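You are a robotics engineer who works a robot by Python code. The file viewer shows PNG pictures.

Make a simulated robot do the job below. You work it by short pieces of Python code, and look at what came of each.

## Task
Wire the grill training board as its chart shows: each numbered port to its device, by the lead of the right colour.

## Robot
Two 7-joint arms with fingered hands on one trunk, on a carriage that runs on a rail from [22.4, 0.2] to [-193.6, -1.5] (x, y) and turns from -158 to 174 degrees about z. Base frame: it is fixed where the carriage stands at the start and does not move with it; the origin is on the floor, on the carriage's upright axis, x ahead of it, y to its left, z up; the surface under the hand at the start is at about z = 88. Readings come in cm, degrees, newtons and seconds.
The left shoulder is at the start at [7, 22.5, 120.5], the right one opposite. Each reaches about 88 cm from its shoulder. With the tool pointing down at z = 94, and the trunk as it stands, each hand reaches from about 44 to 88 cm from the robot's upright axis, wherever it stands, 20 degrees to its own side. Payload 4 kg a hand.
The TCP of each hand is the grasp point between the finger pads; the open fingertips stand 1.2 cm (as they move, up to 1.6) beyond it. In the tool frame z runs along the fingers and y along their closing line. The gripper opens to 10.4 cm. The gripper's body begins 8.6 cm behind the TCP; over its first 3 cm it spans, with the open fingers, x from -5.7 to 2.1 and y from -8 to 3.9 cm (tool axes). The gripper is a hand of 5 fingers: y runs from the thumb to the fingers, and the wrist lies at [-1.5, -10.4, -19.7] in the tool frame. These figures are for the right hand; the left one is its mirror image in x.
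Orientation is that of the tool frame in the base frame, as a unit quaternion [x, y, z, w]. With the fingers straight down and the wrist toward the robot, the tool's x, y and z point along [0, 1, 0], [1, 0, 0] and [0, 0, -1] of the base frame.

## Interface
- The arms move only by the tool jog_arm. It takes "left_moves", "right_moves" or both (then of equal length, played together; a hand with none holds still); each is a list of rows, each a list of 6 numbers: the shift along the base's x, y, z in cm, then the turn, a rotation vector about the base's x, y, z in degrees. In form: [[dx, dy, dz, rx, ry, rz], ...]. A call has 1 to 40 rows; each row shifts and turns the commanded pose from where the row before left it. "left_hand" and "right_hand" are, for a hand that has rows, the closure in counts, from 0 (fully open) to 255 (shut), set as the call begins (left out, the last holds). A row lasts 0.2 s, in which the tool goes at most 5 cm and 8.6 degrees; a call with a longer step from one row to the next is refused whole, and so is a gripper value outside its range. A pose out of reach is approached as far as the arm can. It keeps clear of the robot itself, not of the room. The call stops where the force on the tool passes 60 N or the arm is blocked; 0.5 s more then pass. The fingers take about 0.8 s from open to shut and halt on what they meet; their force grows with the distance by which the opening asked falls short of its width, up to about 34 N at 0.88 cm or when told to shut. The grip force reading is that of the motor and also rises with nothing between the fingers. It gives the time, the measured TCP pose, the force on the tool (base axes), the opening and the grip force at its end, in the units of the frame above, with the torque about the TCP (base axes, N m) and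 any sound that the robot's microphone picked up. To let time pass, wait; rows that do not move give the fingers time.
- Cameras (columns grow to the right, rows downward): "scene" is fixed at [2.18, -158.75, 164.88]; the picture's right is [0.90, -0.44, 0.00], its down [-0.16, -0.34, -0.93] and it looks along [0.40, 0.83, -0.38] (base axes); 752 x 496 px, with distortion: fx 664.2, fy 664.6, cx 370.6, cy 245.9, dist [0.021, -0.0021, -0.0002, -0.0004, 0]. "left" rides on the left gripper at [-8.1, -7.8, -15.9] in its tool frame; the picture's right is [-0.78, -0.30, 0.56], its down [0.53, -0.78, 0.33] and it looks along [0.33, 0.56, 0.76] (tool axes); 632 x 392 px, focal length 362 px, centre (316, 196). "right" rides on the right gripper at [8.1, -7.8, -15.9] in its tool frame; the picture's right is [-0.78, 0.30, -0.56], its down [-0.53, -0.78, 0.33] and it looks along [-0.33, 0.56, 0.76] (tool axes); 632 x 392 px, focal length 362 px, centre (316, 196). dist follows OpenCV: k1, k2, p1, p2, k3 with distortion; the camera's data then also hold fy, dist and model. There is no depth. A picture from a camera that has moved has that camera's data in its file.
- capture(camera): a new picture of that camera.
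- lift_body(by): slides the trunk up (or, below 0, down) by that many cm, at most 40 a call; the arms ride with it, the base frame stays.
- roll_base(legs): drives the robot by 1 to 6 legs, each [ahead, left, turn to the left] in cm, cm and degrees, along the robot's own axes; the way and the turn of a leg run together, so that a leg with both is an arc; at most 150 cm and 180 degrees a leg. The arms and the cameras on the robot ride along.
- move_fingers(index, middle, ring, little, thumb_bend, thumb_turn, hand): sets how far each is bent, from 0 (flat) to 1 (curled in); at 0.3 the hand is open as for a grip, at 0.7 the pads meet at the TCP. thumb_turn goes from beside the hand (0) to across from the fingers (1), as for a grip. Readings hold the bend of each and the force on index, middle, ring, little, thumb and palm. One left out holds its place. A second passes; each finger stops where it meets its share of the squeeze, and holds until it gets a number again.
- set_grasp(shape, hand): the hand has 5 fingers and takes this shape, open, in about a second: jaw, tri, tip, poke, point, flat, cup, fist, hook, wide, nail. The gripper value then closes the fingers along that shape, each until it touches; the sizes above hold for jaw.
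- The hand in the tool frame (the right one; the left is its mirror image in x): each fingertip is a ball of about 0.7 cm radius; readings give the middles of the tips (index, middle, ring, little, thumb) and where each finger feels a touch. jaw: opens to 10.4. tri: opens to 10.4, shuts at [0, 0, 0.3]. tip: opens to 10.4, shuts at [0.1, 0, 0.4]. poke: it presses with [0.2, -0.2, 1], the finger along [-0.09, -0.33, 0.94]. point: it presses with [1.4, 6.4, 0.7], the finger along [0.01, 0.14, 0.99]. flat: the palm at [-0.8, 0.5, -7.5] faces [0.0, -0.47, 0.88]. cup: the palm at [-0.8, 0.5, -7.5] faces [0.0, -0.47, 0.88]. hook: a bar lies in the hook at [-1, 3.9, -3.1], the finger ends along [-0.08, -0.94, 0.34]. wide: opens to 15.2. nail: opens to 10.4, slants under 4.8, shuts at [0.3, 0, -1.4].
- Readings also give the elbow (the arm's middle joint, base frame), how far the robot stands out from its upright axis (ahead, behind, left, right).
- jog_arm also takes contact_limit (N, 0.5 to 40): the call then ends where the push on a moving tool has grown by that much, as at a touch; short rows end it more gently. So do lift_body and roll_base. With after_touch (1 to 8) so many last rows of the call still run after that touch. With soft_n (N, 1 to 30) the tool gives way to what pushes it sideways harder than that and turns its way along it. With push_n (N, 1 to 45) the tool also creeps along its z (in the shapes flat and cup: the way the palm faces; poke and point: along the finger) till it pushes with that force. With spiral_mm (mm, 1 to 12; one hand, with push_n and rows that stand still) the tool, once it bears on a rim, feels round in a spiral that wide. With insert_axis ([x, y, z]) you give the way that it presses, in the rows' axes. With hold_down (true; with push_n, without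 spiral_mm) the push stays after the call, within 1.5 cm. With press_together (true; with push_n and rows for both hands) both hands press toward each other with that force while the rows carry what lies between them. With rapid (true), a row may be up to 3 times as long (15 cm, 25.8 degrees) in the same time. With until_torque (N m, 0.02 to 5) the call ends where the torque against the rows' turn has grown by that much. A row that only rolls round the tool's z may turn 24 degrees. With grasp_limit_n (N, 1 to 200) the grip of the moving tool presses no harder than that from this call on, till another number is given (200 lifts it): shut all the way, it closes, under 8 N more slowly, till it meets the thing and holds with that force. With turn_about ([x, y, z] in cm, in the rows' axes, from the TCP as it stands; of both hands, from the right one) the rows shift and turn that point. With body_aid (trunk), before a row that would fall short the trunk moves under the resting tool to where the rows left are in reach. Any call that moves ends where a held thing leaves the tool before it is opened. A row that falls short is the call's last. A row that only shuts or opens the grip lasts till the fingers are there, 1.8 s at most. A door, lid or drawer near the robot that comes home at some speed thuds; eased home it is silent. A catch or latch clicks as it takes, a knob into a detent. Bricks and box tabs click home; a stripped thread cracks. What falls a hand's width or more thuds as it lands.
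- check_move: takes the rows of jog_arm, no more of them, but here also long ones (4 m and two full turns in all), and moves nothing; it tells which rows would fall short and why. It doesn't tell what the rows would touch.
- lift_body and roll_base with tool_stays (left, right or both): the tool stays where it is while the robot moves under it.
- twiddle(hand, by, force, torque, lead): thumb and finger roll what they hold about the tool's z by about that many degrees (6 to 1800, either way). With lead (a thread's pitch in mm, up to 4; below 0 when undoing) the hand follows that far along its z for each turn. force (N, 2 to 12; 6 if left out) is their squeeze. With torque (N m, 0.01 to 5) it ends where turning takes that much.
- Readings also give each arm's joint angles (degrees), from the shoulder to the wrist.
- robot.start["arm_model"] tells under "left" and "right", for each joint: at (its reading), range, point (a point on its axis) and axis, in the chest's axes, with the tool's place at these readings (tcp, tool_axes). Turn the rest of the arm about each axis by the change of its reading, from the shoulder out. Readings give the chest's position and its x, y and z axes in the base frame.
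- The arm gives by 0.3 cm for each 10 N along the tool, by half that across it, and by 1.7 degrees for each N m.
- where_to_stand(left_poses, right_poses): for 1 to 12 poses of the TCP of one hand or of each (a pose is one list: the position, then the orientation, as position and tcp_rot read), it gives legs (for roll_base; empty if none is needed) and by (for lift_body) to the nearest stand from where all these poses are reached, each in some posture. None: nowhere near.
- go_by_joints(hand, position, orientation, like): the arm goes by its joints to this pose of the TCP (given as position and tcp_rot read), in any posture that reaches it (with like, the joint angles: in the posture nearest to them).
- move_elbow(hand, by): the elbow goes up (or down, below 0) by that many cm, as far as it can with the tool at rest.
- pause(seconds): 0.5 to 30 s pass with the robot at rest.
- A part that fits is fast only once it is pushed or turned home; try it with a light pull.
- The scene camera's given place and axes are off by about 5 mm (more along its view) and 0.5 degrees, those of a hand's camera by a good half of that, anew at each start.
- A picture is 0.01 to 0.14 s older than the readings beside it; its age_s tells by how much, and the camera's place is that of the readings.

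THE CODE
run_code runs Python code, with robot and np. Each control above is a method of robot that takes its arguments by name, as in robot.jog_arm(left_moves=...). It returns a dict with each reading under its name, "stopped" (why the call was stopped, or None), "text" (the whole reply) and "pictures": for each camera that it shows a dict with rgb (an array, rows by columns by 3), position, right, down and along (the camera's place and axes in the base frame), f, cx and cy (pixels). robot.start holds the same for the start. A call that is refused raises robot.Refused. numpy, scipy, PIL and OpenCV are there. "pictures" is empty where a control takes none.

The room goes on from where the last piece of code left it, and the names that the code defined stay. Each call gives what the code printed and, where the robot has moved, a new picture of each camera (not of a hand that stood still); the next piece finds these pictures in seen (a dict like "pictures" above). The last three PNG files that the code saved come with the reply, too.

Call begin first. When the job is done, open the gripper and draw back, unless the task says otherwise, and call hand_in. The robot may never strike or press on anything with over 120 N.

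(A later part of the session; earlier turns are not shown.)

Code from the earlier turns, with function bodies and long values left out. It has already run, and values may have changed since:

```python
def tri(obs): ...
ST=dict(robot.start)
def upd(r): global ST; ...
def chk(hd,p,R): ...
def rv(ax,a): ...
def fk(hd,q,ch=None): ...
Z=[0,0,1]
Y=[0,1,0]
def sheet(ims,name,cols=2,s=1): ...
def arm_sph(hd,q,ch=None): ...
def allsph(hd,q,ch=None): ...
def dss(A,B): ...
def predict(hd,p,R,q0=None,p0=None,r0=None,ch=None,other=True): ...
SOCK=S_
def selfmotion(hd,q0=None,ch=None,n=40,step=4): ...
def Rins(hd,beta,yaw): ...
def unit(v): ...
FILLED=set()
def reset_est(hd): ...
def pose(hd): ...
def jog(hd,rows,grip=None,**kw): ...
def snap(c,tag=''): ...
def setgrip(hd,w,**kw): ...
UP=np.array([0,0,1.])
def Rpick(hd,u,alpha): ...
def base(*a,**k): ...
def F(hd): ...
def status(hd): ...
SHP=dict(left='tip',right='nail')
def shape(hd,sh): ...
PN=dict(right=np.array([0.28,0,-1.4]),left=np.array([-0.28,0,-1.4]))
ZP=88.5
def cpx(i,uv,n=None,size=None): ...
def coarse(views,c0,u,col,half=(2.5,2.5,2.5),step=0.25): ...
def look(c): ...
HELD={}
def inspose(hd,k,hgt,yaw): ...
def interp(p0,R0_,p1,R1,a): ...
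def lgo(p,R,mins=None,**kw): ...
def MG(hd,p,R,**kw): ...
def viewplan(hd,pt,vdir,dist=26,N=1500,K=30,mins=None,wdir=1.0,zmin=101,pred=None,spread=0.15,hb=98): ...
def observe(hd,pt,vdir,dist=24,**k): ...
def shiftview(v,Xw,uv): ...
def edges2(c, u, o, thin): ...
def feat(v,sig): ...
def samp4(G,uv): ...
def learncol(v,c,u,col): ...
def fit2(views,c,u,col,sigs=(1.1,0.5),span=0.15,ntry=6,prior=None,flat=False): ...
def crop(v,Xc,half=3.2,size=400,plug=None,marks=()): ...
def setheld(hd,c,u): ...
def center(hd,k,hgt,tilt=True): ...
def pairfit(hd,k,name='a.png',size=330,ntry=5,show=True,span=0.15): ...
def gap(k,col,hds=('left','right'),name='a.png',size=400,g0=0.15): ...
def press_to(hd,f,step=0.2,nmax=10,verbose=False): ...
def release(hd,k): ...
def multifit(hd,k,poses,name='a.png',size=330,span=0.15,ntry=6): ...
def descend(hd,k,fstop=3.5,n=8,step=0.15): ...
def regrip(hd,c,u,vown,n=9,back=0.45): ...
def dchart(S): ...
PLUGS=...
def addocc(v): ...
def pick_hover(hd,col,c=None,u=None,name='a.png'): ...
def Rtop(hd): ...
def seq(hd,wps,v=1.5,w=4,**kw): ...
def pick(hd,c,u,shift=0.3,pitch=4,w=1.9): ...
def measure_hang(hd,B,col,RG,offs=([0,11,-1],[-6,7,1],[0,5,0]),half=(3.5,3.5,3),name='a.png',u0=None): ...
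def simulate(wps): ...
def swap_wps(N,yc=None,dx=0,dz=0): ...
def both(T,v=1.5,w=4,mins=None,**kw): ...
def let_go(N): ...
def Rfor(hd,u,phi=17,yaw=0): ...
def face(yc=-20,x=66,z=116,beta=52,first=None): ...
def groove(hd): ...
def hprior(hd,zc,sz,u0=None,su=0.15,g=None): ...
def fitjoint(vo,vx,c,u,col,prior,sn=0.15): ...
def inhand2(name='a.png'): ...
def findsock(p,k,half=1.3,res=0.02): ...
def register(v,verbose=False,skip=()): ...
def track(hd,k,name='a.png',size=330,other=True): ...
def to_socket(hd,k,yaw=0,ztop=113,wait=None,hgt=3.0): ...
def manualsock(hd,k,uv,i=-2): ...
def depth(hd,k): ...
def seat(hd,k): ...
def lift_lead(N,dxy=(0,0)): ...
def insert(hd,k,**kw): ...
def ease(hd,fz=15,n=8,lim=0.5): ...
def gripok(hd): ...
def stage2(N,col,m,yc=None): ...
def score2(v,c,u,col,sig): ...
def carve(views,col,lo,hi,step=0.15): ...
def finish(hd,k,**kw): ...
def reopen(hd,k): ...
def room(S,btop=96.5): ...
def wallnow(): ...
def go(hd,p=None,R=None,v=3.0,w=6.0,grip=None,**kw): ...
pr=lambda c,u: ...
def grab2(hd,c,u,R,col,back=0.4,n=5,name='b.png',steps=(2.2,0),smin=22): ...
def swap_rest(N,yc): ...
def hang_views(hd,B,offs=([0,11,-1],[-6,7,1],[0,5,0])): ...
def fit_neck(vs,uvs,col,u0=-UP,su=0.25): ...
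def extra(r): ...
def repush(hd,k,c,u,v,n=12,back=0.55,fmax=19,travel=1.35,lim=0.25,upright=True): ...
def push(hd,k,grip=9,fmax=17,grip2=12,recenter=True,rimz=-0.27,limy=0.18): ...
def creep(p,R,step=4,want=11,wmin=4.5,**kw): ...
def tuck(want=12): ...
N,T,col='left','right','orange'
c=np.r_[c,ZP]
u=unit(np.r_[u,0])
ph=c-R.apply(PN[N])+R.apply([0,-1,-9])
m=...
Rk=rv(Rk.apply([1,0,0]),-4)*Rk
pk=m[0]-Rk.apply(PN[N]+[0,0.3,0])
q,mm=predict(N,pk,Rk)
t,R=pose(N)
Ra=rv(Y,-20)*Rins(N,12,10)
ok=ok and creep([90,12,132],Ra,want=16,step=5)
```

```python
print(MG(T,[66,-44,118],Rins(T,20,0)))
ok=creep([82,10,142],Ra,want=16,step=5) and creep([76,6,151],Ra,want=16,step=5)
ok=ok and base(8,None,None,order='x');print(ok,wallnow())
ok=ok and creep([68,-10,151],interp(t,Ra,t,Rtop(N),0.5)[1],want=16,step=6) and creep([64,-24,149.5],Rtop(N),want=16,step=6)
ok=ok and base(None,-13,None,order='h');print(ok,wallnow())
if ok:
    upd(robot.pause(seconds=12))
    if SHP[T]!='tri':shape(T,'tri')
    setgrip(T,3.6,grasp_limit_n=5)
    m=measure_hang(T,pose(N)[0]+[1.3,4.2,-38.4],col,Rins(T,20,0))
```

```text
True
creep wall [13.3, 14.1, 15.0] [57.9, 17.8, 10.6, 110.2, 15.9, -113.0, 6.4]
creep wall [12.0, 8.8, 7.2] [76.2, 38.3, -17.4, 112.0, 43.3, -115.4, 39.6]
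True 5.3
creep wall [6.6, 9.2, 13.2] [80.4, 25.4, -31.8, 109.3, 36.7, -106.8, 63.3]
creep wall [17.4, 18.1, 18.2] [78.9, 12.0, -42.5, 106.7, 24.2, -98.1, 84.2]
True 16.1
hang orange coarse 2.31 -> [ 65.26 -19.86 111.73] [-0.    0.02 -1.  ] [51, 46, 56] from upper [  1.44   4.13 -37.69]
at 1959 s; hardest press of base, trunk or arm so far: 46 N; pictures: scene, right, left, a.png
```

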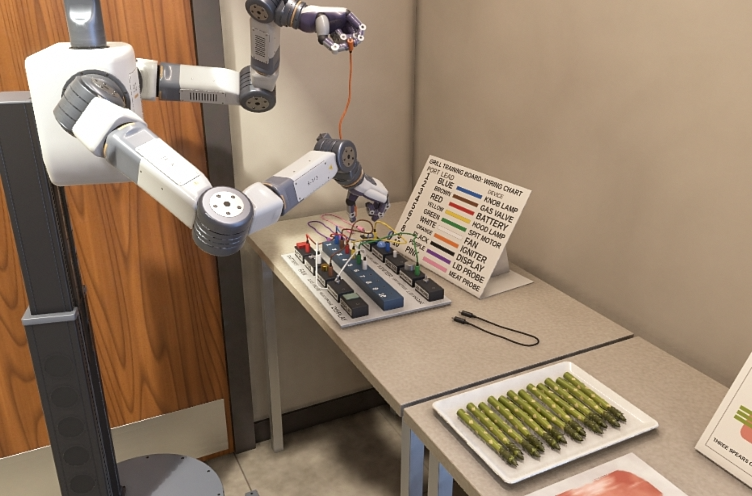

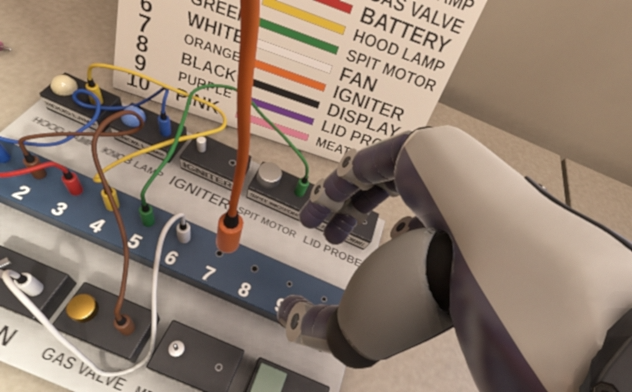

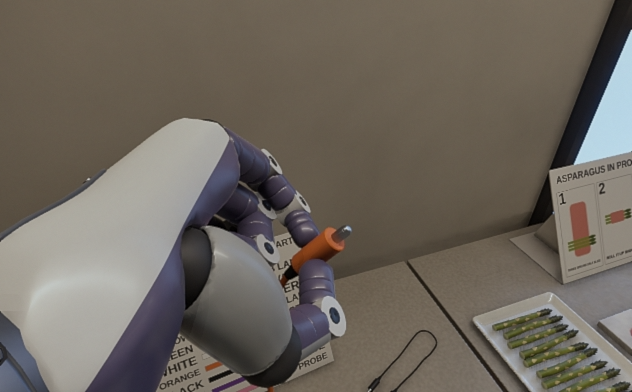

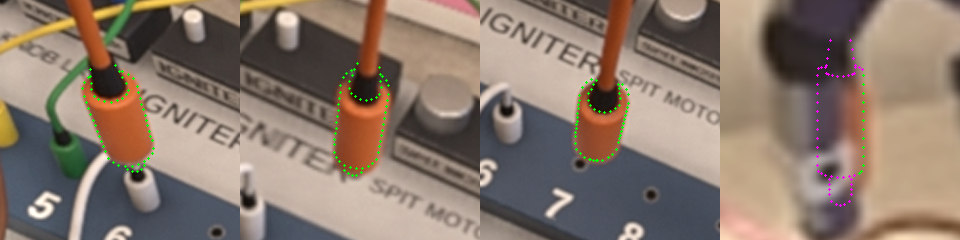

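```python
upd(robot.pause(seconds=8))
m=measure_hang(T,m[0],col,Rins(T,20,0),half=(1.2,1.2,1.2))
```

```text
hang orange coarse 2.42 -> [ 65.33 -19.83 111.39] [ 0.01  0.01 -1.  ] [60, 52, 58] from upper [  1.51   4.16 -38.03]
at 1973 s; hardest press of base, trunk or arm so far: 46 N; pictures: scene, right, a.png
```

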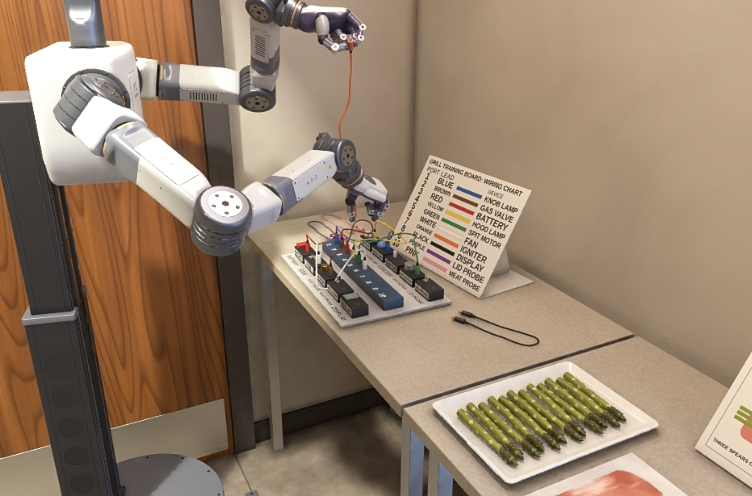

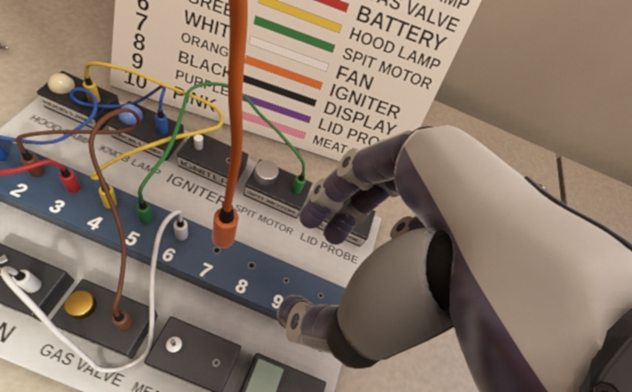

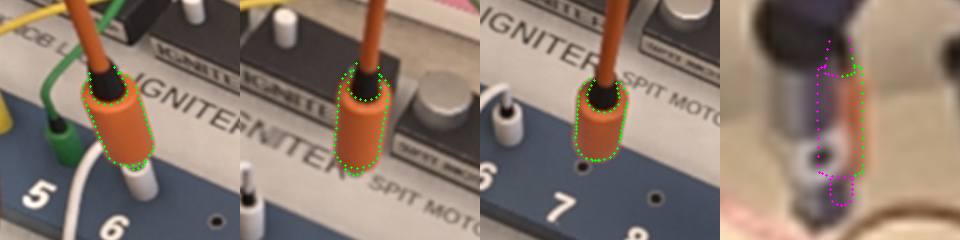

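```python
ok=grab2(T,m[0],m[1],Rfor(T,m[1]),col);print(ok)
if ok:
    tuck(22);a=swap_rest(N,-30)
    if a is not None:
        upd(robot.pause(seconds=4));m=measure_hang(N,a[0],col,Rins(N,20,0),u0=a[1])
```

```text
pre-close offset [ 0.16 -0.01  0.03] [59]
right p [ 65.51 -20.19 112.06] F [ 0.02 -0.01 -0.07] w 0.26 gf 3.7 ff [2.3, 2.3, 0.0, 0.1, 3.8, 0.1] tips [0.9, 0.69, 0.45] [-0.1, -1.33, 0.3] touch [[0.5, 0.45, 0.25], [-0.45, 0.15, 0.67], -, -, [0.12, -0.72, 0.29]] []
   mid [-0.9, 0.46, 0.48]
True
wall 9.0
wall 14.8
wall 19.0
right p [ 64.46 -27.99 142.99] F [-0.9  0.   0.4] w 0.25 gf 3.2 ff [2.8, 2.3, 0.0, 0.1, 3.9, 0.0] tips [0.9, 0.69, 0.45] [-0.01, -1.29, 0.24] touch [[0.47, 0.45, 0.26], [-0.38, 0.19, 0.75], -, -, [0.09, -0.73, 0.26]] []
left p [ 61.89 -25.05 113.5 ] F [ 0.2  0.5 -0.6] w 0.63 gf 4.6 ff [4.1, 0.1, 0.0, 0.0, 4.0, 0.0] tips [-0.38, 0.83, -1.25] [-0.23, -1.36, -1.57] touch [[-0.36, 0.44, -1.3], -, -, -, [-0.22, -0.67, -1.44]] []
right p [ 67.42 -37.01 143.04] F [-0.19  0.1  -0.27] w 0.25 gf 2.8 ff [2.6, 2.5, 0.0, 0.1, 3.6, 0.1] tips [0.9, 0.69, 0.45] [0.09, -1.35, 0.32] touch [[0.56, 0.43, 0.25], [-0.43, 0.28, 0.76], -, -, [0.05, -0.74, 0.33]] []
hang orange coarse 2.43 -> [ 70.09 -33.36 111.06] [-0.1   0.01 -1.  ] [61, 59, 58] from upper [  2.66   3.65 -31.99]
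at 2021 s; hardest press of base, trunk or arm so far: 46 N; pictures: scene, right, left, b.png, a.png
```

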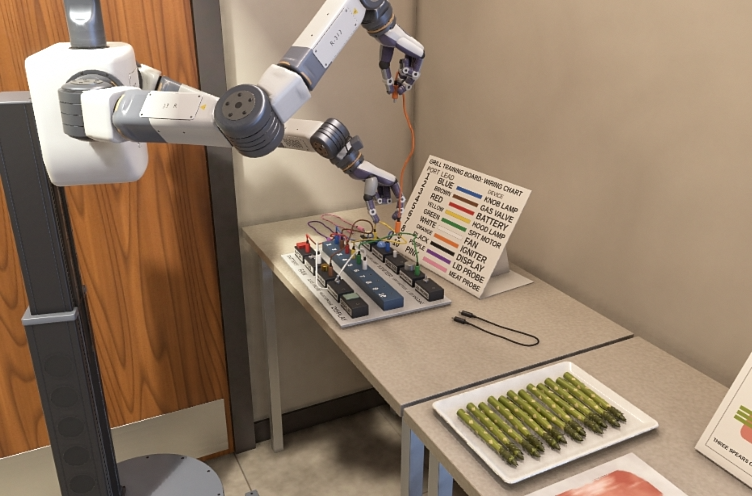

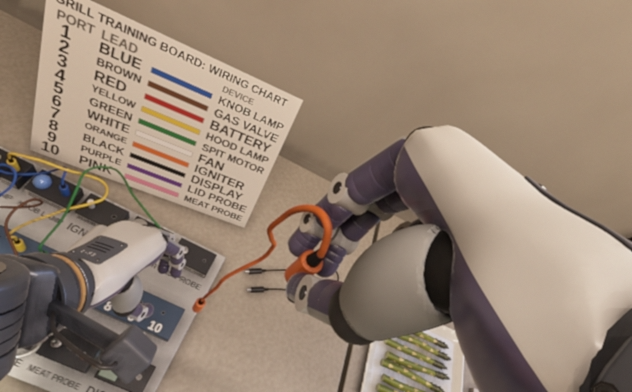

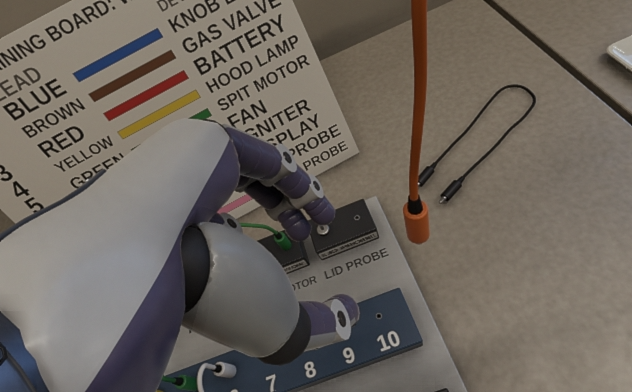

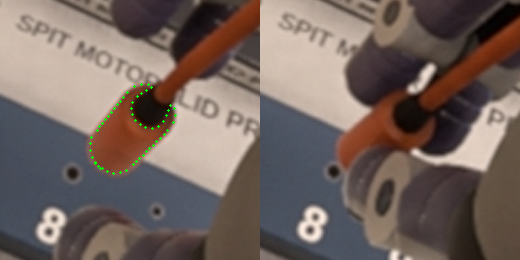

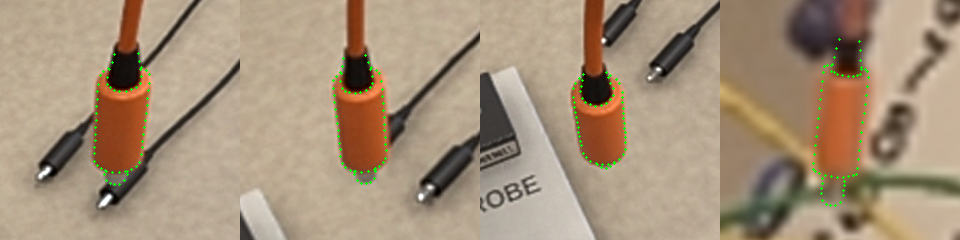

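```python
ok=grab2(N,m[0],m[1],Rfor(N,m[1]),col)
if ok:
    print(face(yc=-26)); print(inhand2()); status('left'); status('right'); print(wallnow())
    vs=[look('left'),look('right'),look('scene')]
    sheet([crop(v,SOCK['ign']+UP*5,12,450,marks=[SOCK['ign']]) for v in vs],'c.png',cols=3)
```

```text
pre-close offset [-0.01  0.    0.01] [58]
left p [ 70.23 -33.29 111.78] F [-0.01  0.03  0.  ] w 0.35 gf 5.3 ff [3.9, 1.7, 0.0, 0.1, 4.8, 0.0] tips [-0.97, 0.98, 0.39] [0.02, -1.01, 0.32] touch [[-0.66, 0.62, 0.32], [0.53, 0.48, 0.64], -, -, [0.05, -0.35, 0.26]] []
   mid [0.9, 0.75, 0.32]
True
in hand left [-0.04  0.16  0.75] [ 0.14 -0.03  0.99] [32, 45] shift [0.21 0.06] groove [-0.15  0.15]
in hand right [ 0.24 -0.19  0.79] [-0.17 -0.05  0.98] [42, 43] shift [-0.   -0.06] groove [ 0.14 -0.19]
{'left': [32, 45], 'right': [42, 43]}
left p [ 66.14 -17.85 115.94] F [-0.15 -0.41 -0.02] w 0.37 gf 4.0 ff [3.9, 1.9, 0.1, 0.0, 4.2, 0.0] tips [-0.97, 0.98, 0.39] [0.02, -1.01, 0.32] touch [[-0.63, 0.63, 0.33], [0.41, 0.5, 0.63], -, -, [0.0, -0.38, 0.43]] []
right p [ 66.01 -34.17 116.  ] F [-0.07 -0.06  0.05] w 0.25 gf 3.3 ff [2.7, 2.4, 0.0, 0.0, 3.5, 0.1] tips [0.9, 0.69, 0.45] [0.09, -1.35, 0.32] touch [[0.48, 0.37, 0.27], [-0.46, 0.17, 0.61], -, -, [0.14, -0.83, 0.38]] []
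10.1
at 2037 s; hardest press of base, trunk or arm so far: 46 N; pictures: scene, right, left, b.png, a.png, c.png
```

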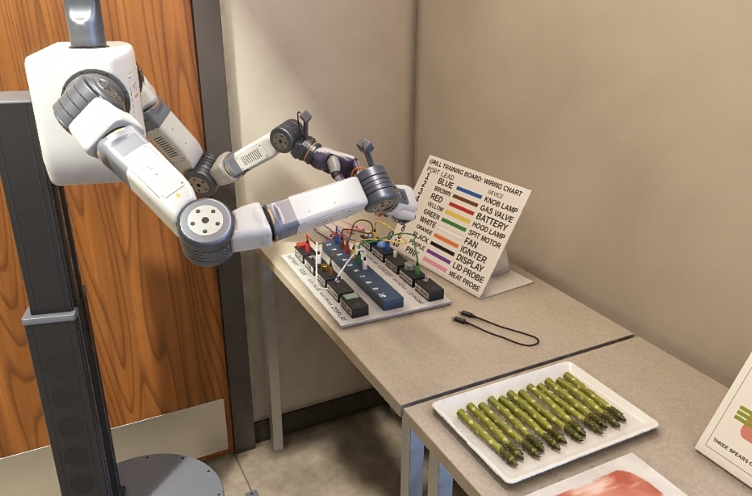

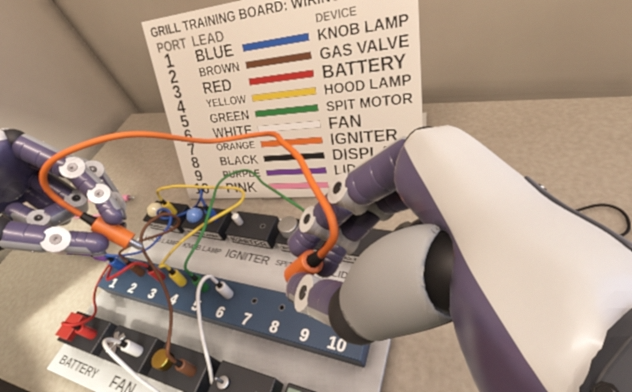

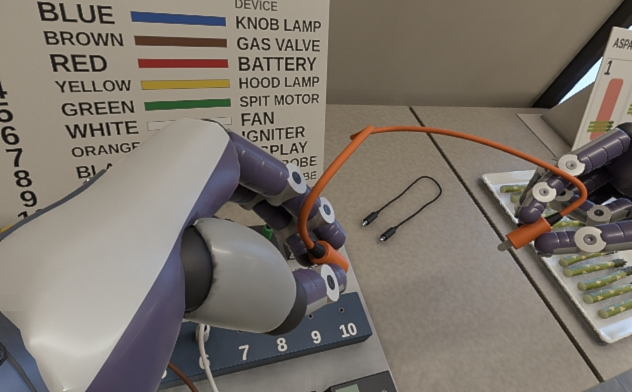

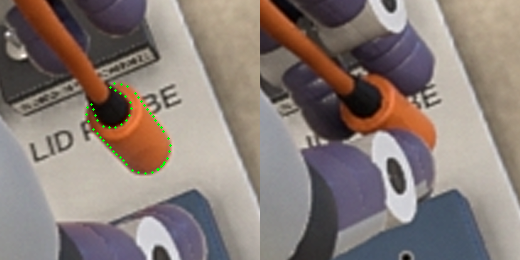

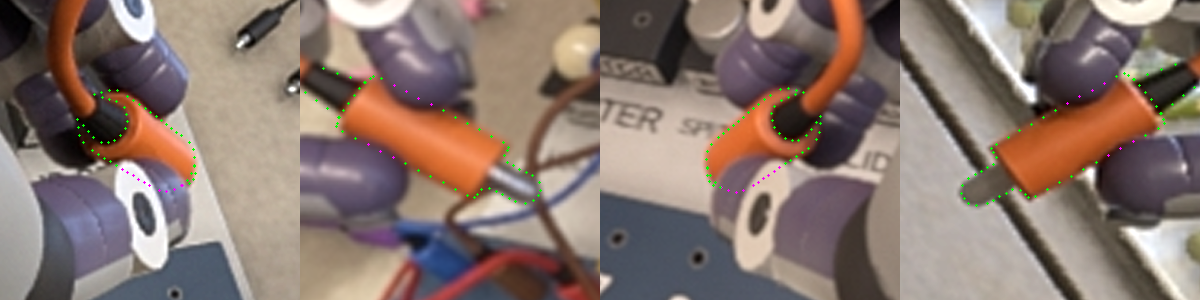

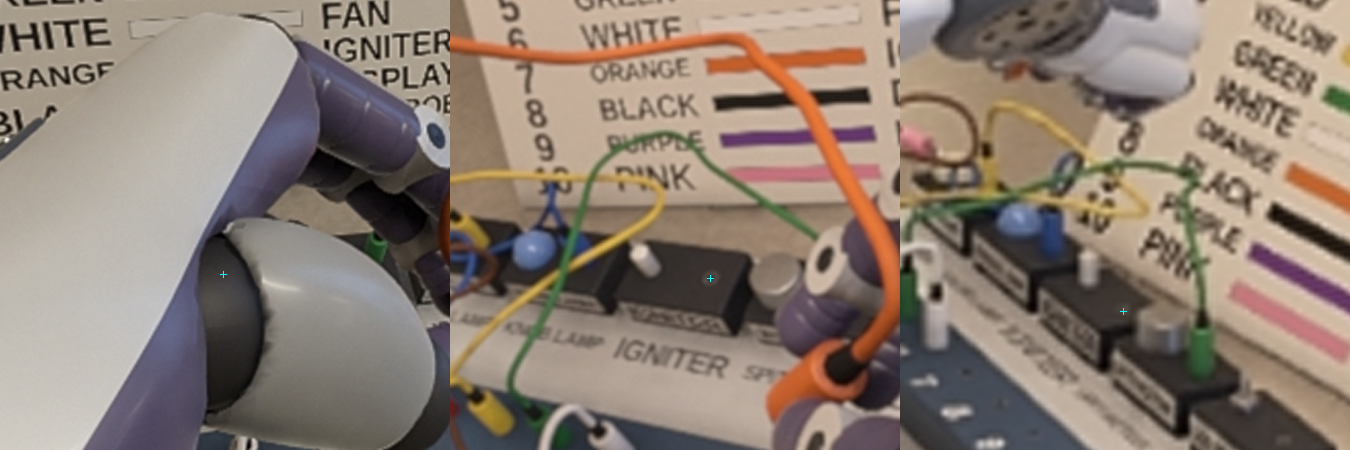

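```python
def curve3d(va,pa,vb,pb):
    # pa, pb: polylines (pixels) of the same cord in two views; match by ray distance, in order
    def dens(p): 
        p=np.array(p,float);return np.vstack([p[i]+(p[i+1]-p[i])*s for i in range(len(p)-1) for s in np.linspace(0,1,8,endpoint=False)]+[p[-1]])
    A=dens(pa);Bq=dens(pb);out=[]
    for a in np.array(pa,float):
        L=[tri([(va,tuple(a)),(vb,tuple(b))]) for b in Bq];e=np.array([l[1][0] for l in L])
        idx=[i for i in range(len(e)) if e[i]<0.25 and e[i]<=e[max(i-1,0)] and e[i]<=e[min(i+1,len(e)-1)]]
        out.append([L[i][0].round(1).tolist() for i in idx[:3]])
    return out
pa=[cpx(-2,(x-450,y))[1] for x,y in((815,238),(780,210),(740,185),(700,150),(670,134),(630,142),(595,170),(575,230),(555,290),(530,340),(514,385))]
pb=[cpx(-1,(x-900,y))[1] for x,y in((1202,320),(1197,260),(1187,200),(1193,174),(1160,164),(1120,165),(1080,175),(1040,187),(990,200),(950,210),(912,208))]
for o in curve3d(vs[1],pa,vs[2],pb):print(o)
pa=[cpx(-2,(x-450,y))[1] for x,y in((560,178),(630,178),(660,192),(650,215),(600,247),(540,292))]
pb=[cpx(-1,(x-900,y))[1] for x,y in((1000,105),(1040,120),(1080,155),(1120,185),(1146,210),(1100,210),(1040,205),(980,205),(920,215))]
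for o in curve3d(vs[1],pa,vs[2],pb):print('y',o)
```

```text
[[82.0, -22.1, 97.4], [75.9, -27.0, 106.2]]
[[82.5, -20.4, 98.7], [78.0, -24.3, 104.9]]
[[83.9, -17.6, 98.7], [80.5, -20.8, 103.2]]
[[85.6, -14.7, 99.3], [84.8, -15.5, 100.3]]
[[87.7, -11.3, 98.1]]
[[93.0, -2.1, 90.9], [87.1, -8.8, 97.9]]
[[85.1, -7.1, 97.6]]
[[80.8, -8.3, 97.7]]
[[76.9, -9.2, 97.8]]
[[74.1, -9.2, 97.7]]
[[71.2, -10.9, 98.9]]
y [[84.5, -4.8, 97.3], [89.5, 2.0, 90.8]]
y [[86.5, -7.7, 95.3], [86.9, -7.1, 94.7]]
y [[84.5, -11.5, 96.8]]
y [[79.8, -15.3, 101.1], [82.7, -11.9, 97.1]]
y [[75.2, -17.2, 105.3], [80.5, -9.6, 96.8]]
y [[77.3, -7.2, 96.7]]
at 2037 s; hardest press of base, trunk or arm so far: 46 N; pictures: none, as the robot has not moved
```

```python
tuck(16)
print(base(14,-14,135,order='zxh'),wallnow())
print(to_socket('left','ign',yaw=0,wait=[-6,-18,113],ztop=112,hgt=10),wallnow())
p,R=inspose('left','ign',10,0);ok=MG('left',p+[0,-1.3,0],R,mins=dict(board=-6),v=1)
p,R=inspose('left','ign',3,0)
ok=ok and MG('left',p+[0,-1.3,0],R,mins=dict(board=-6),v=0.8,contact_limit=3) and MG('left',p,R,mins=dict(board=-6),v=0.5,contact_limit=3);print(ok,F('left'),wallnow())
print(track('left','ign',size=450))
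```

```text
True 15.7
True 14.9
True [-0.4 -0.3 -0.1] 14.9
track left ign c [-0.    0.11  0.76] u [ 0.16 -0.04  0.99] [42] socks ['ign'] vis-est [0.01 0.03 0.01] tip-socket [-0.04  0.12  3.03] tilt [-0.01  0.02]
(array([-0.04,  0.12,  3.03]), array([-0.01,  0.02, -1.  ]), 42, True)
at 2057 s; hardest press of base, trunk or arm so far: 46 N; pictures: scene, right, left, a.png
```

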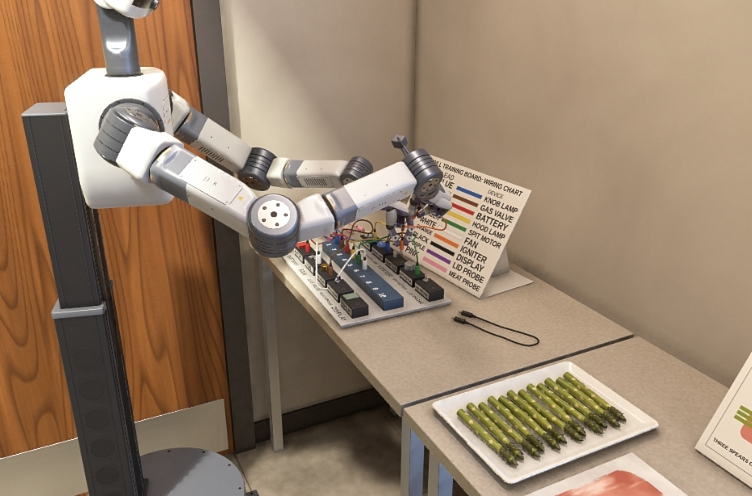

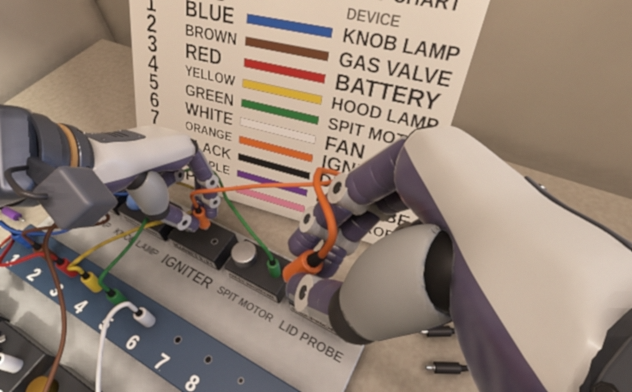

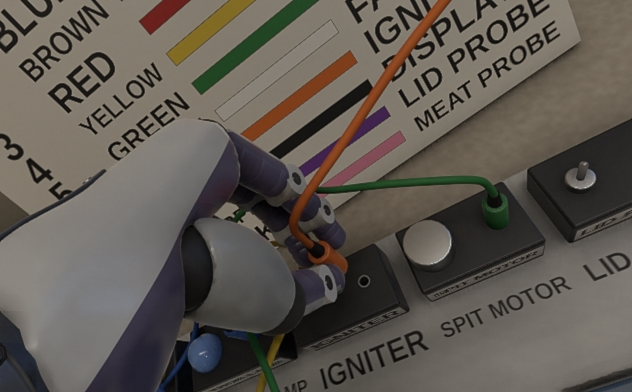

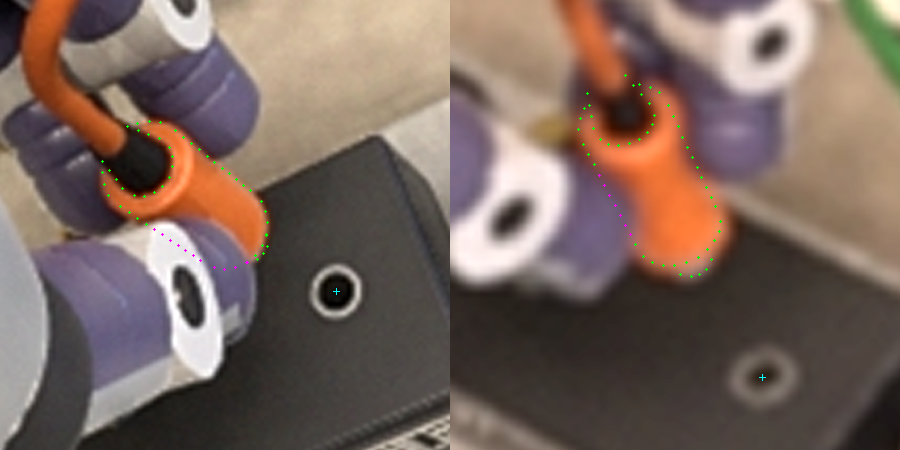

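```python
center('left','ign',1.5); d,uw,s_,ok=track('left','ign',size=450)
if s_>25 and ok: print(finish('left','ign'))
```

```text
track left ign c [-0.03  0.17  0.76] u [ 0.13 -0.01  0.99] [44] socks ['ign'] vis-est [-0.09  0.12 -0.02] tip-socket [0.01 0.05 1.47] tilt [ 0.03 -0.03]
push left ign force 0.12:0.1(0.3,-0.0) -0.03:1.8(0.3,-0.3) -0.13:3.1(0.1,-0.4) -0.18:2.6(0.1,0.1) -0.23:3.0(0.3,-0.1) -0.28:3.2(0.1,0.5) -0.33:3.5(-0.5,-0.2) -0.48:5.0(1.2,0.6) -0.63:5.5(0.4,0.3) -0.78:7.6(-0.1,0.5) -0.93:8.3(-0.4,1.0) -1.03:10.0(0.2,0.5) -1.13:11.6(-0.7,0.8) -1.23:11.3(-0.4,0.7) -1.33:13.3(-1.0,1.8) -1.39:14.2(0.0,0.9) -1.45:14.1(-0.0,1.1) -1.51:15.8(0.3,1.8) -1.57:15.4(0.1,1.8) -1.63:15.8(0.0,1.2) -1.69:16.9(-0.3,1.4) -1.75:17.7(-0.9,2.1) lat [0.04 0.16]
left p [ 82.16 -13.37  94.01] F [-0.94  2.1  17.74] w 0.38 gf 12.1 ff [10.0, 8.6, 0.0, 0.0, 15.5, 0.1] tips [-1.07, 0.99, 0.49] [0.1, -0.74, 0.21] touch [[-0.68, 0.71, 0.37], [0.34, 0.4, 0.69], -, -, [0.03, -0.18, 0.33]] []
   [-0.05  0.1   0.  ] [-0.46  0.56 15.27] [10.5, 6.4, 0.1, 0.0, 13.8, 0.0] []
   [-0.02  0.03  0.  ] [-1.27 -0.1  15.09] [10.3, 6.5, 0.0, 0.0, 14.3, 0.0] []
   [-0.06 -0.01  0.  ] [-0.54 -0.15 14.48] [10.5, 6.3, 0.0, 0.0, 13.4, 0.0] []
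   [-0.03 -0.01 -0.06] [-0.86 -0.71 15.58] [10.5, 6.3, 0.1, 0.0, 13.5, 0.1] []
   [-0.04 -0.04  0.  ] [-0.37  0.4  14.21] [10.7, 6.6, 0.0, 0.1, 12.7, 0.1] []
no
at 2087 s; hardest press of base, trunk or arm so far: 46 N; pictures: scene, left, a.png
```

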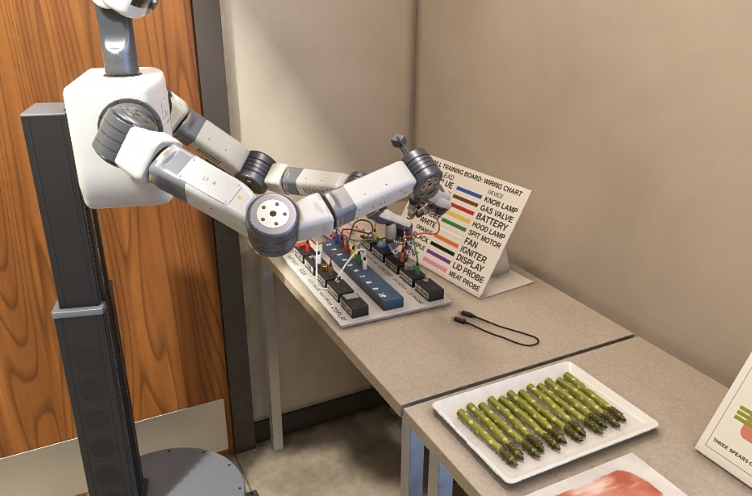

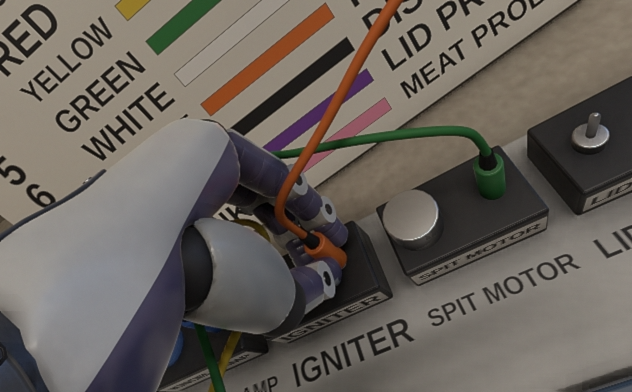

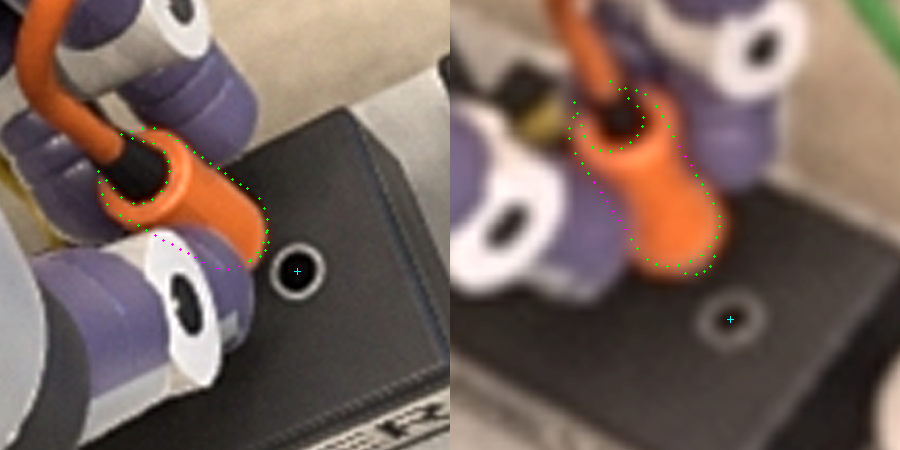

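```python
def wiggle(hd,rad=0.15,fz=15.5,turns=1):
    pts=[np.array([np.cos(a),np.sin(a)])*rad for a in np.radians(np.arange(180,180+360*turns+1,60))]+[np.zeros(2)];cur=np.zeros(2);dz=0
    for q in pts:
        z=-0.05 if (F(hd)[2]<fz and dz>-0.35) else 0;dz+=z
        r=jog(hd,[np.r_[q-cur,z,0,0,0]]+[[0]*6]*2);cur=q;print('  ',q.round(2),F(hd),extra(r))
        if extra(r):return 'snap' if any('snap' in e for e in extra(r)) else str(extra(r))
    return 'no'
res=wiggle('left')
if res=='snap':
    g,ims=seat('left','ign'); sheet(ims,'b.png',cols=2)
else: q=reopen('left','ign')
```

```text
[-0.15  0.  ] [-0.26 -1.19 10.47] ['heard: snap']
seated at [-1.25  0.14 12.85] []
STOPPED: stopped in row 7 (left hand): the force on the tool changed by as much as was asked; the commanded pose now lies on the row's line, as far along as the tool got
left p [ 81.69 -10.08  97.93] F [-2.  -2.5 -1.6] w 2.62 gf 0.0 ff [0.0, 0.0, 0.0, 0.0, 0.0, 0.0] tips [-0.79, 2.04, 0.41] [0.06, -2.19, 0.28] touch None []
sounds ["stopped in row 7 (left hand): the force on the tool changed by as much as was asked; the commanded pose now lies on the row's line, as far along as the tool got"]
gap ign 0.18 per view [0.2  0.08] [40. 53.]
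at 2100 s; hardest press of base, trunk or arm so far: 46 N; pictures: scene, left, b.png
```

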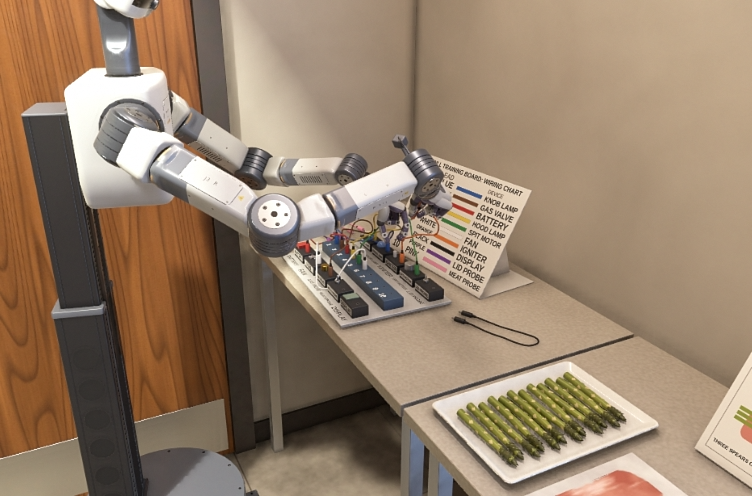

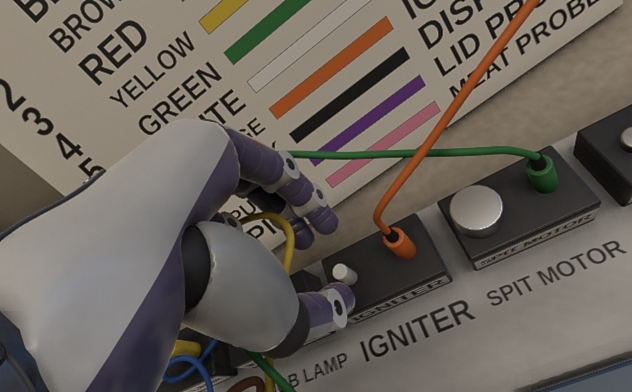

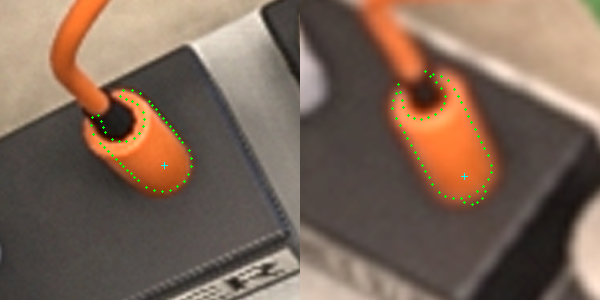

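```python
r=jog('left',[[-0.25,-0.5,0,0,0,0]]*3+[[0]*6]*3);print(F('left'))
vs=[look('left'),look('right'),look('scene')];t=pose('left')[0]
sheet([crop(v,t+[1,1,2],8,500) for v in vs],'a.png',cols=3)
```

```text
[ 0.14 -0.05  0.29]
at 2106 s; hardest press of base, trunk or arm so far: 46 N; pictures: scene, left, a.png
```

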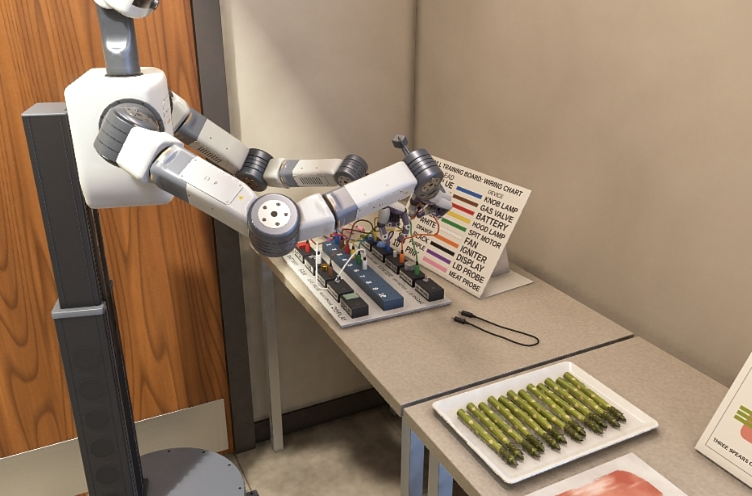

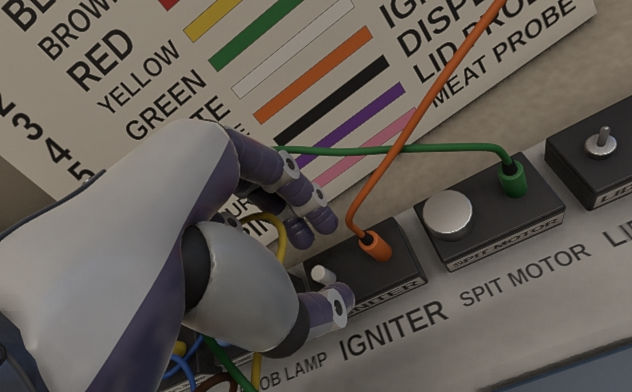

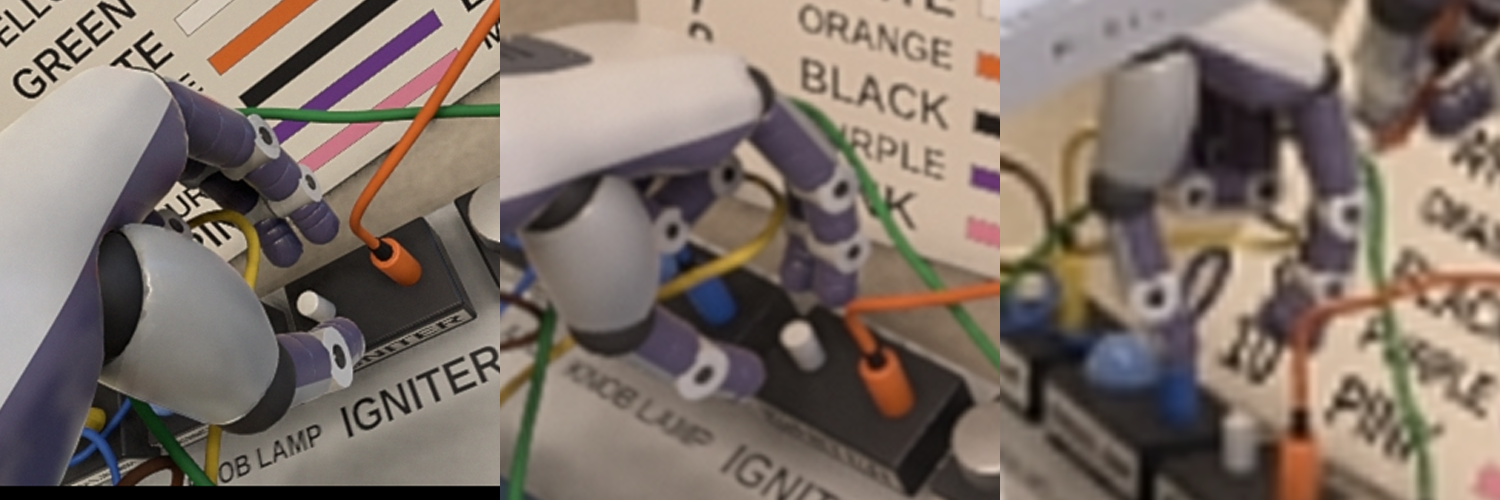

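```python
ims=[]
for d in ([-2.2,-0.8,0.8],[-1,-1,3],[0,-0.5,3.5],[0,0,4]):
    t,R=pose('left');r=go('left',t+d,R,v=0.5,contact_limit=2.5);jog('left',[[0]*6]*3);print(d,F('left'),r['stopped'],wallnow())
    ims.append(crop(look('right'),pose('left')[0]+[1,1,0],9,375))
    if r['stopped']:break
sheet(ims,'a.png',cols=4)
```

```text
[-2.2, -0.8, 0.8] [ 0.09 -0.56  0.05] None 13.9
[-1, -1, 3] [-0.03 -0.12  0.06] None 14.5
[0, -0.5, 3.5] [ 0.23  0.31 -0.18] None 14.8
[0, 0, 4] [-0.1   0.12 -0.06] None 15.0
at 2121 s; hardest press of base, trunk or arm so far: 46 N; pictures: scene, left, a.png
```

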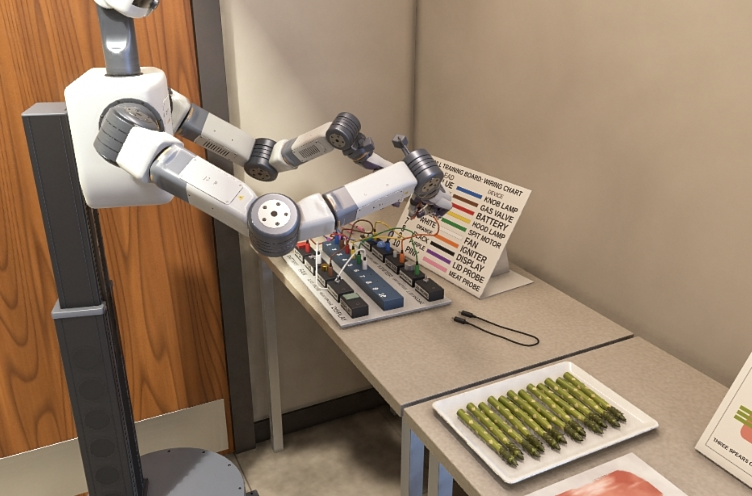

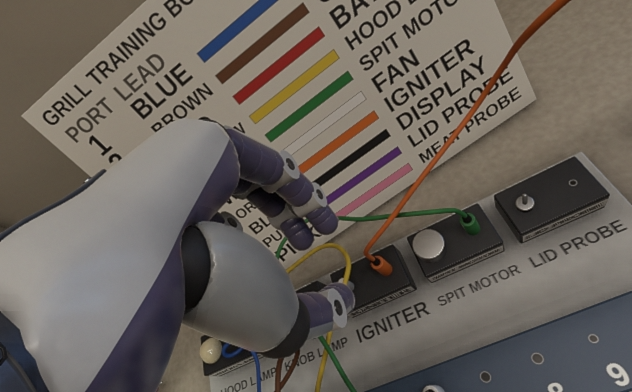

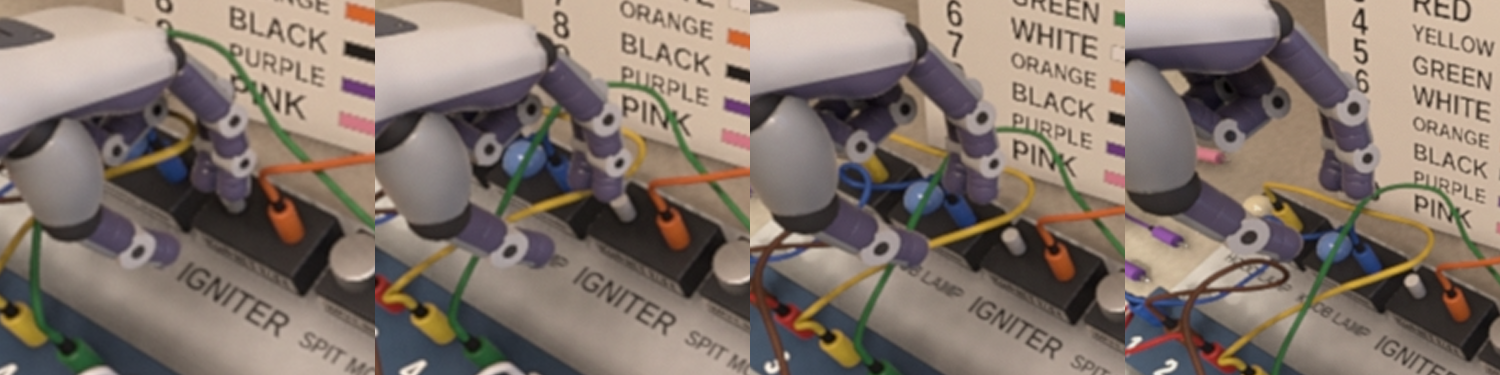

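```python
print(MG('left',[72,-4,115],Rins('left',25,10)),wallnow())
print(base(10,None,None,order='x'),wallnow())
print(to_socket('right','p7',yaw=0,wait=[-5,17,112],ztop=111),wallnow())
print(track('right','p7',size=450))
```

```text
True 11.6
True 12.1
True 6.8
track right p7 c [ 0.33 -0.2   0.8 ] u [-0.12 -0.03  0.99] [45] socks ['p7'] vis-est [ 0.01 -0.05  0.02] tip-socket [0.05 0.11 3.01] tilt [0.02 0.05]
(array([0.05, 0.11, 3.01]), array([ 0.02,  0.05, -1.  ]), 45, True)
at 2140 s; hardest press of base, trunk or arm so far: 46 N; pictures: scene, right, left, a.png
```

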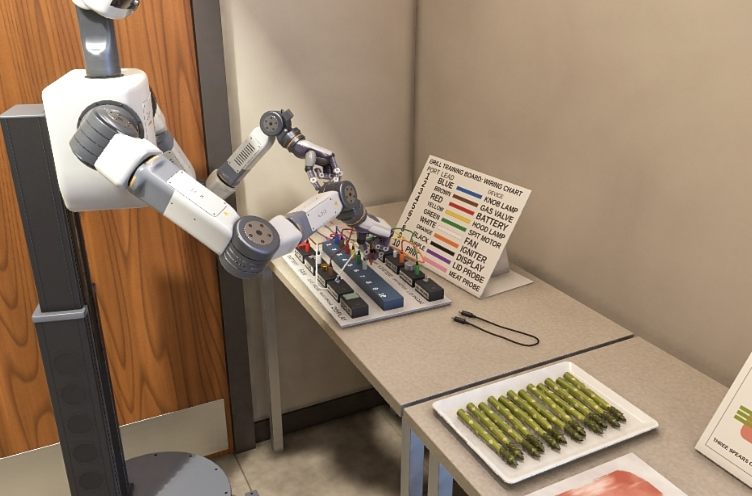

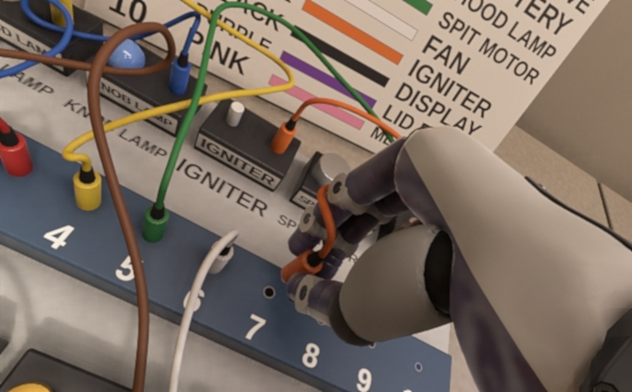

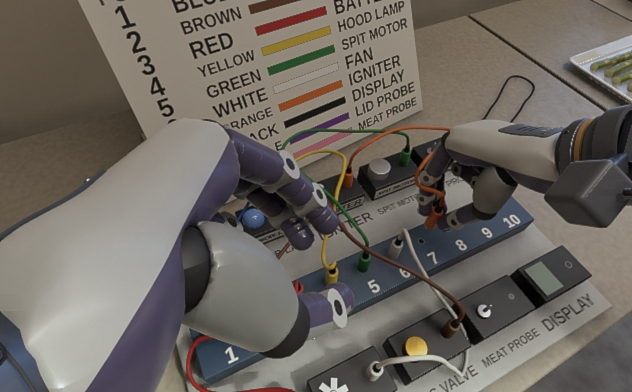

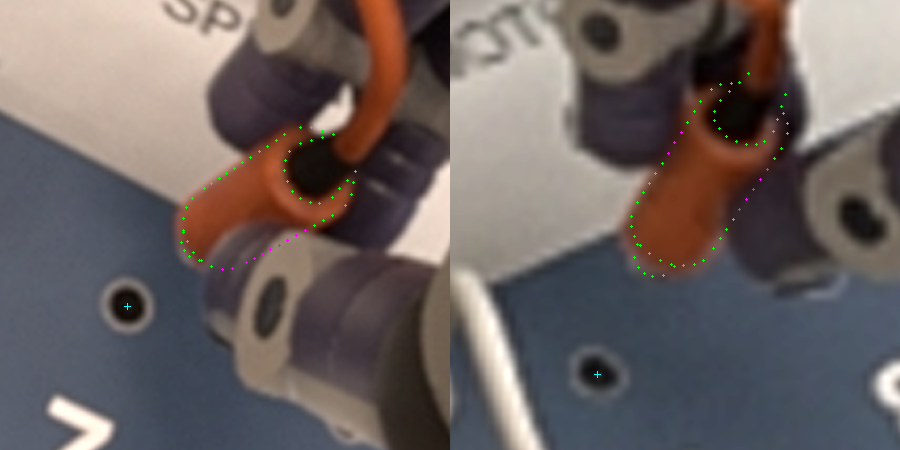

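```python
def release(hd,k):
    s_=press_to(hd,0,0.3);setgrip(hd,2.4,grasp_limit_n=5);s_+=extra(jog(hd,[[0]*6]*2))
    t,R=pose(hd);side=unit(R.apply([-1 if hd=='right' else 1,0,0])*[1,1,0])
    r=jog(hd,[np.r_[side*0.25+UP*0.6,0,0,0]]*3+[np.r_[side*0.35+UP*0.7+[-0.1,0,0],0,0,0]]*5,contact_limit=3);s_+=extra(r)
    FILLED.add(k);HELD.pop(hd,None);status(hd);print('sounds',s_)
def finish(hd,k,**kw):
    res=push(hd,k,**kw)
    if res in('slip','force'): res=ease(hd,n=3)
    if res=='no': res=wiggle(hd)
    if res=='snap':
        g,ims=seat(hd,k); sheet(ims,'b.png',cols=2)
    return res
H=HELD['right'];H['zc']=0.88;H['c'][2]=0.88
center('right','p7',1.5); d,uw,s_,ok=track('right','p7',size=450)
if s_>25 and ok: print(finish('right','p7'))
```

```text
track right p7 c [ 0.32 -0.18  0.89] u [-0.11 -0.04  0.99] [45] socks ['p7'] vis-est [-0.04  0.08 -0.04] tip-socket [-0.05  0.11  1.43] tilt [-0.01  0.01]
push right p7 slip 0.11:-0.1(0.1,-0.1) -0.04:1.2(0.3,0.3) -0.19:2.8(-0.1,0.6) -0.24:3.2(-0.0,0.1) -0.29:3.6(-0.0,0.1) -0.34:3.7(-0.2,-0.4) -0.49:4.8(-0.2,0.6) -0.64:6.2(-0.1,1.1) -0.79:7.9(-0.7,0.9) -0.94:8.7(-0.6,-0.8) -1.04:10.2(-1.2,-0.3) -1.14:11.8(-1.3,-0.3) -1.24:11.9(-0.1,-0.4) -1.34:13.5(-0.7,-0.1) -1.40:13.7(-1.0,-0.3) -1.46:13.7(-0.7,0.3) -1.52:14.1(-0.9,-0.3) -1.58:14.3(-0.3,0.0) -1.64:14.4(-1.1,-0.3) -1.70:15.5(-0.6,-0.3) -1.76:15.1(-0.4,0.4) -1.82:15.2(-0.1,0.9) -1.88:15.2(-0.2,0.4) -1.94:16.3(-1.3,-0.4) -2.00:15.9(0.1,-0.1) -2.06:15.1(0.1,0.1) -2.12:15.8(-0.3,0.4) lat [-0.59  0.13]
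right p [ 70.89 -17.42  93.82] F [-0.35  0.42 15.84] w 0.0 gf 12.1 ff [12.0, 10.4, 0.0, 0.0, 13.3, 0.1] tips [1.03, 0.96, 0.48] [-0.06, -0.82, 0.25] touch [[0.71, 0.66, 0.54], [-0.32, -0.05, 0.01], -, -, [0.03, -0.44, 0.36]] []
   [-0.02  0.02  0.  ] [ 0.83  0.41 15.46] [12.3, 11.1, 0.1, 0.0, 12.8, 0.0] []
   [0.04 0.02 0.  ] [ 0.8  -0.39 15.85] [12.3, 11.0, 0.1, 0.0, 12.7, 0.1] []
   [ 0.04 -0.02  0.  ] [-0.65 -0.39 15.56] [11.7, 11.2, 0.0, 0.0, 13.5, 0.0] []
   [-0.15  0.  ] [ 0.34 -0.06 14.49] []
   [-0.08 -0.13] [-0.02  0.24 14.36] []
   [ 0.08 -0.13] [-2.27  0.67 14.42] []
   [ 0.15 -0.  ] [-4.58 -2.18 15.71] []
   [0.07 0.13] [-2.35 -3.   15.9 ] []
   [-0.07  0.13] [-1.33 -1.99 15.64] []
   [-0.15  0.  ] [-0.73 -1.55 14.25] []
   [0. 0.] [-1.71 -1.17 14.66] []
no
at 2171 s; hardest press of base, trunk or arm so far: 46 N; pictures: scene, right, a.png
```

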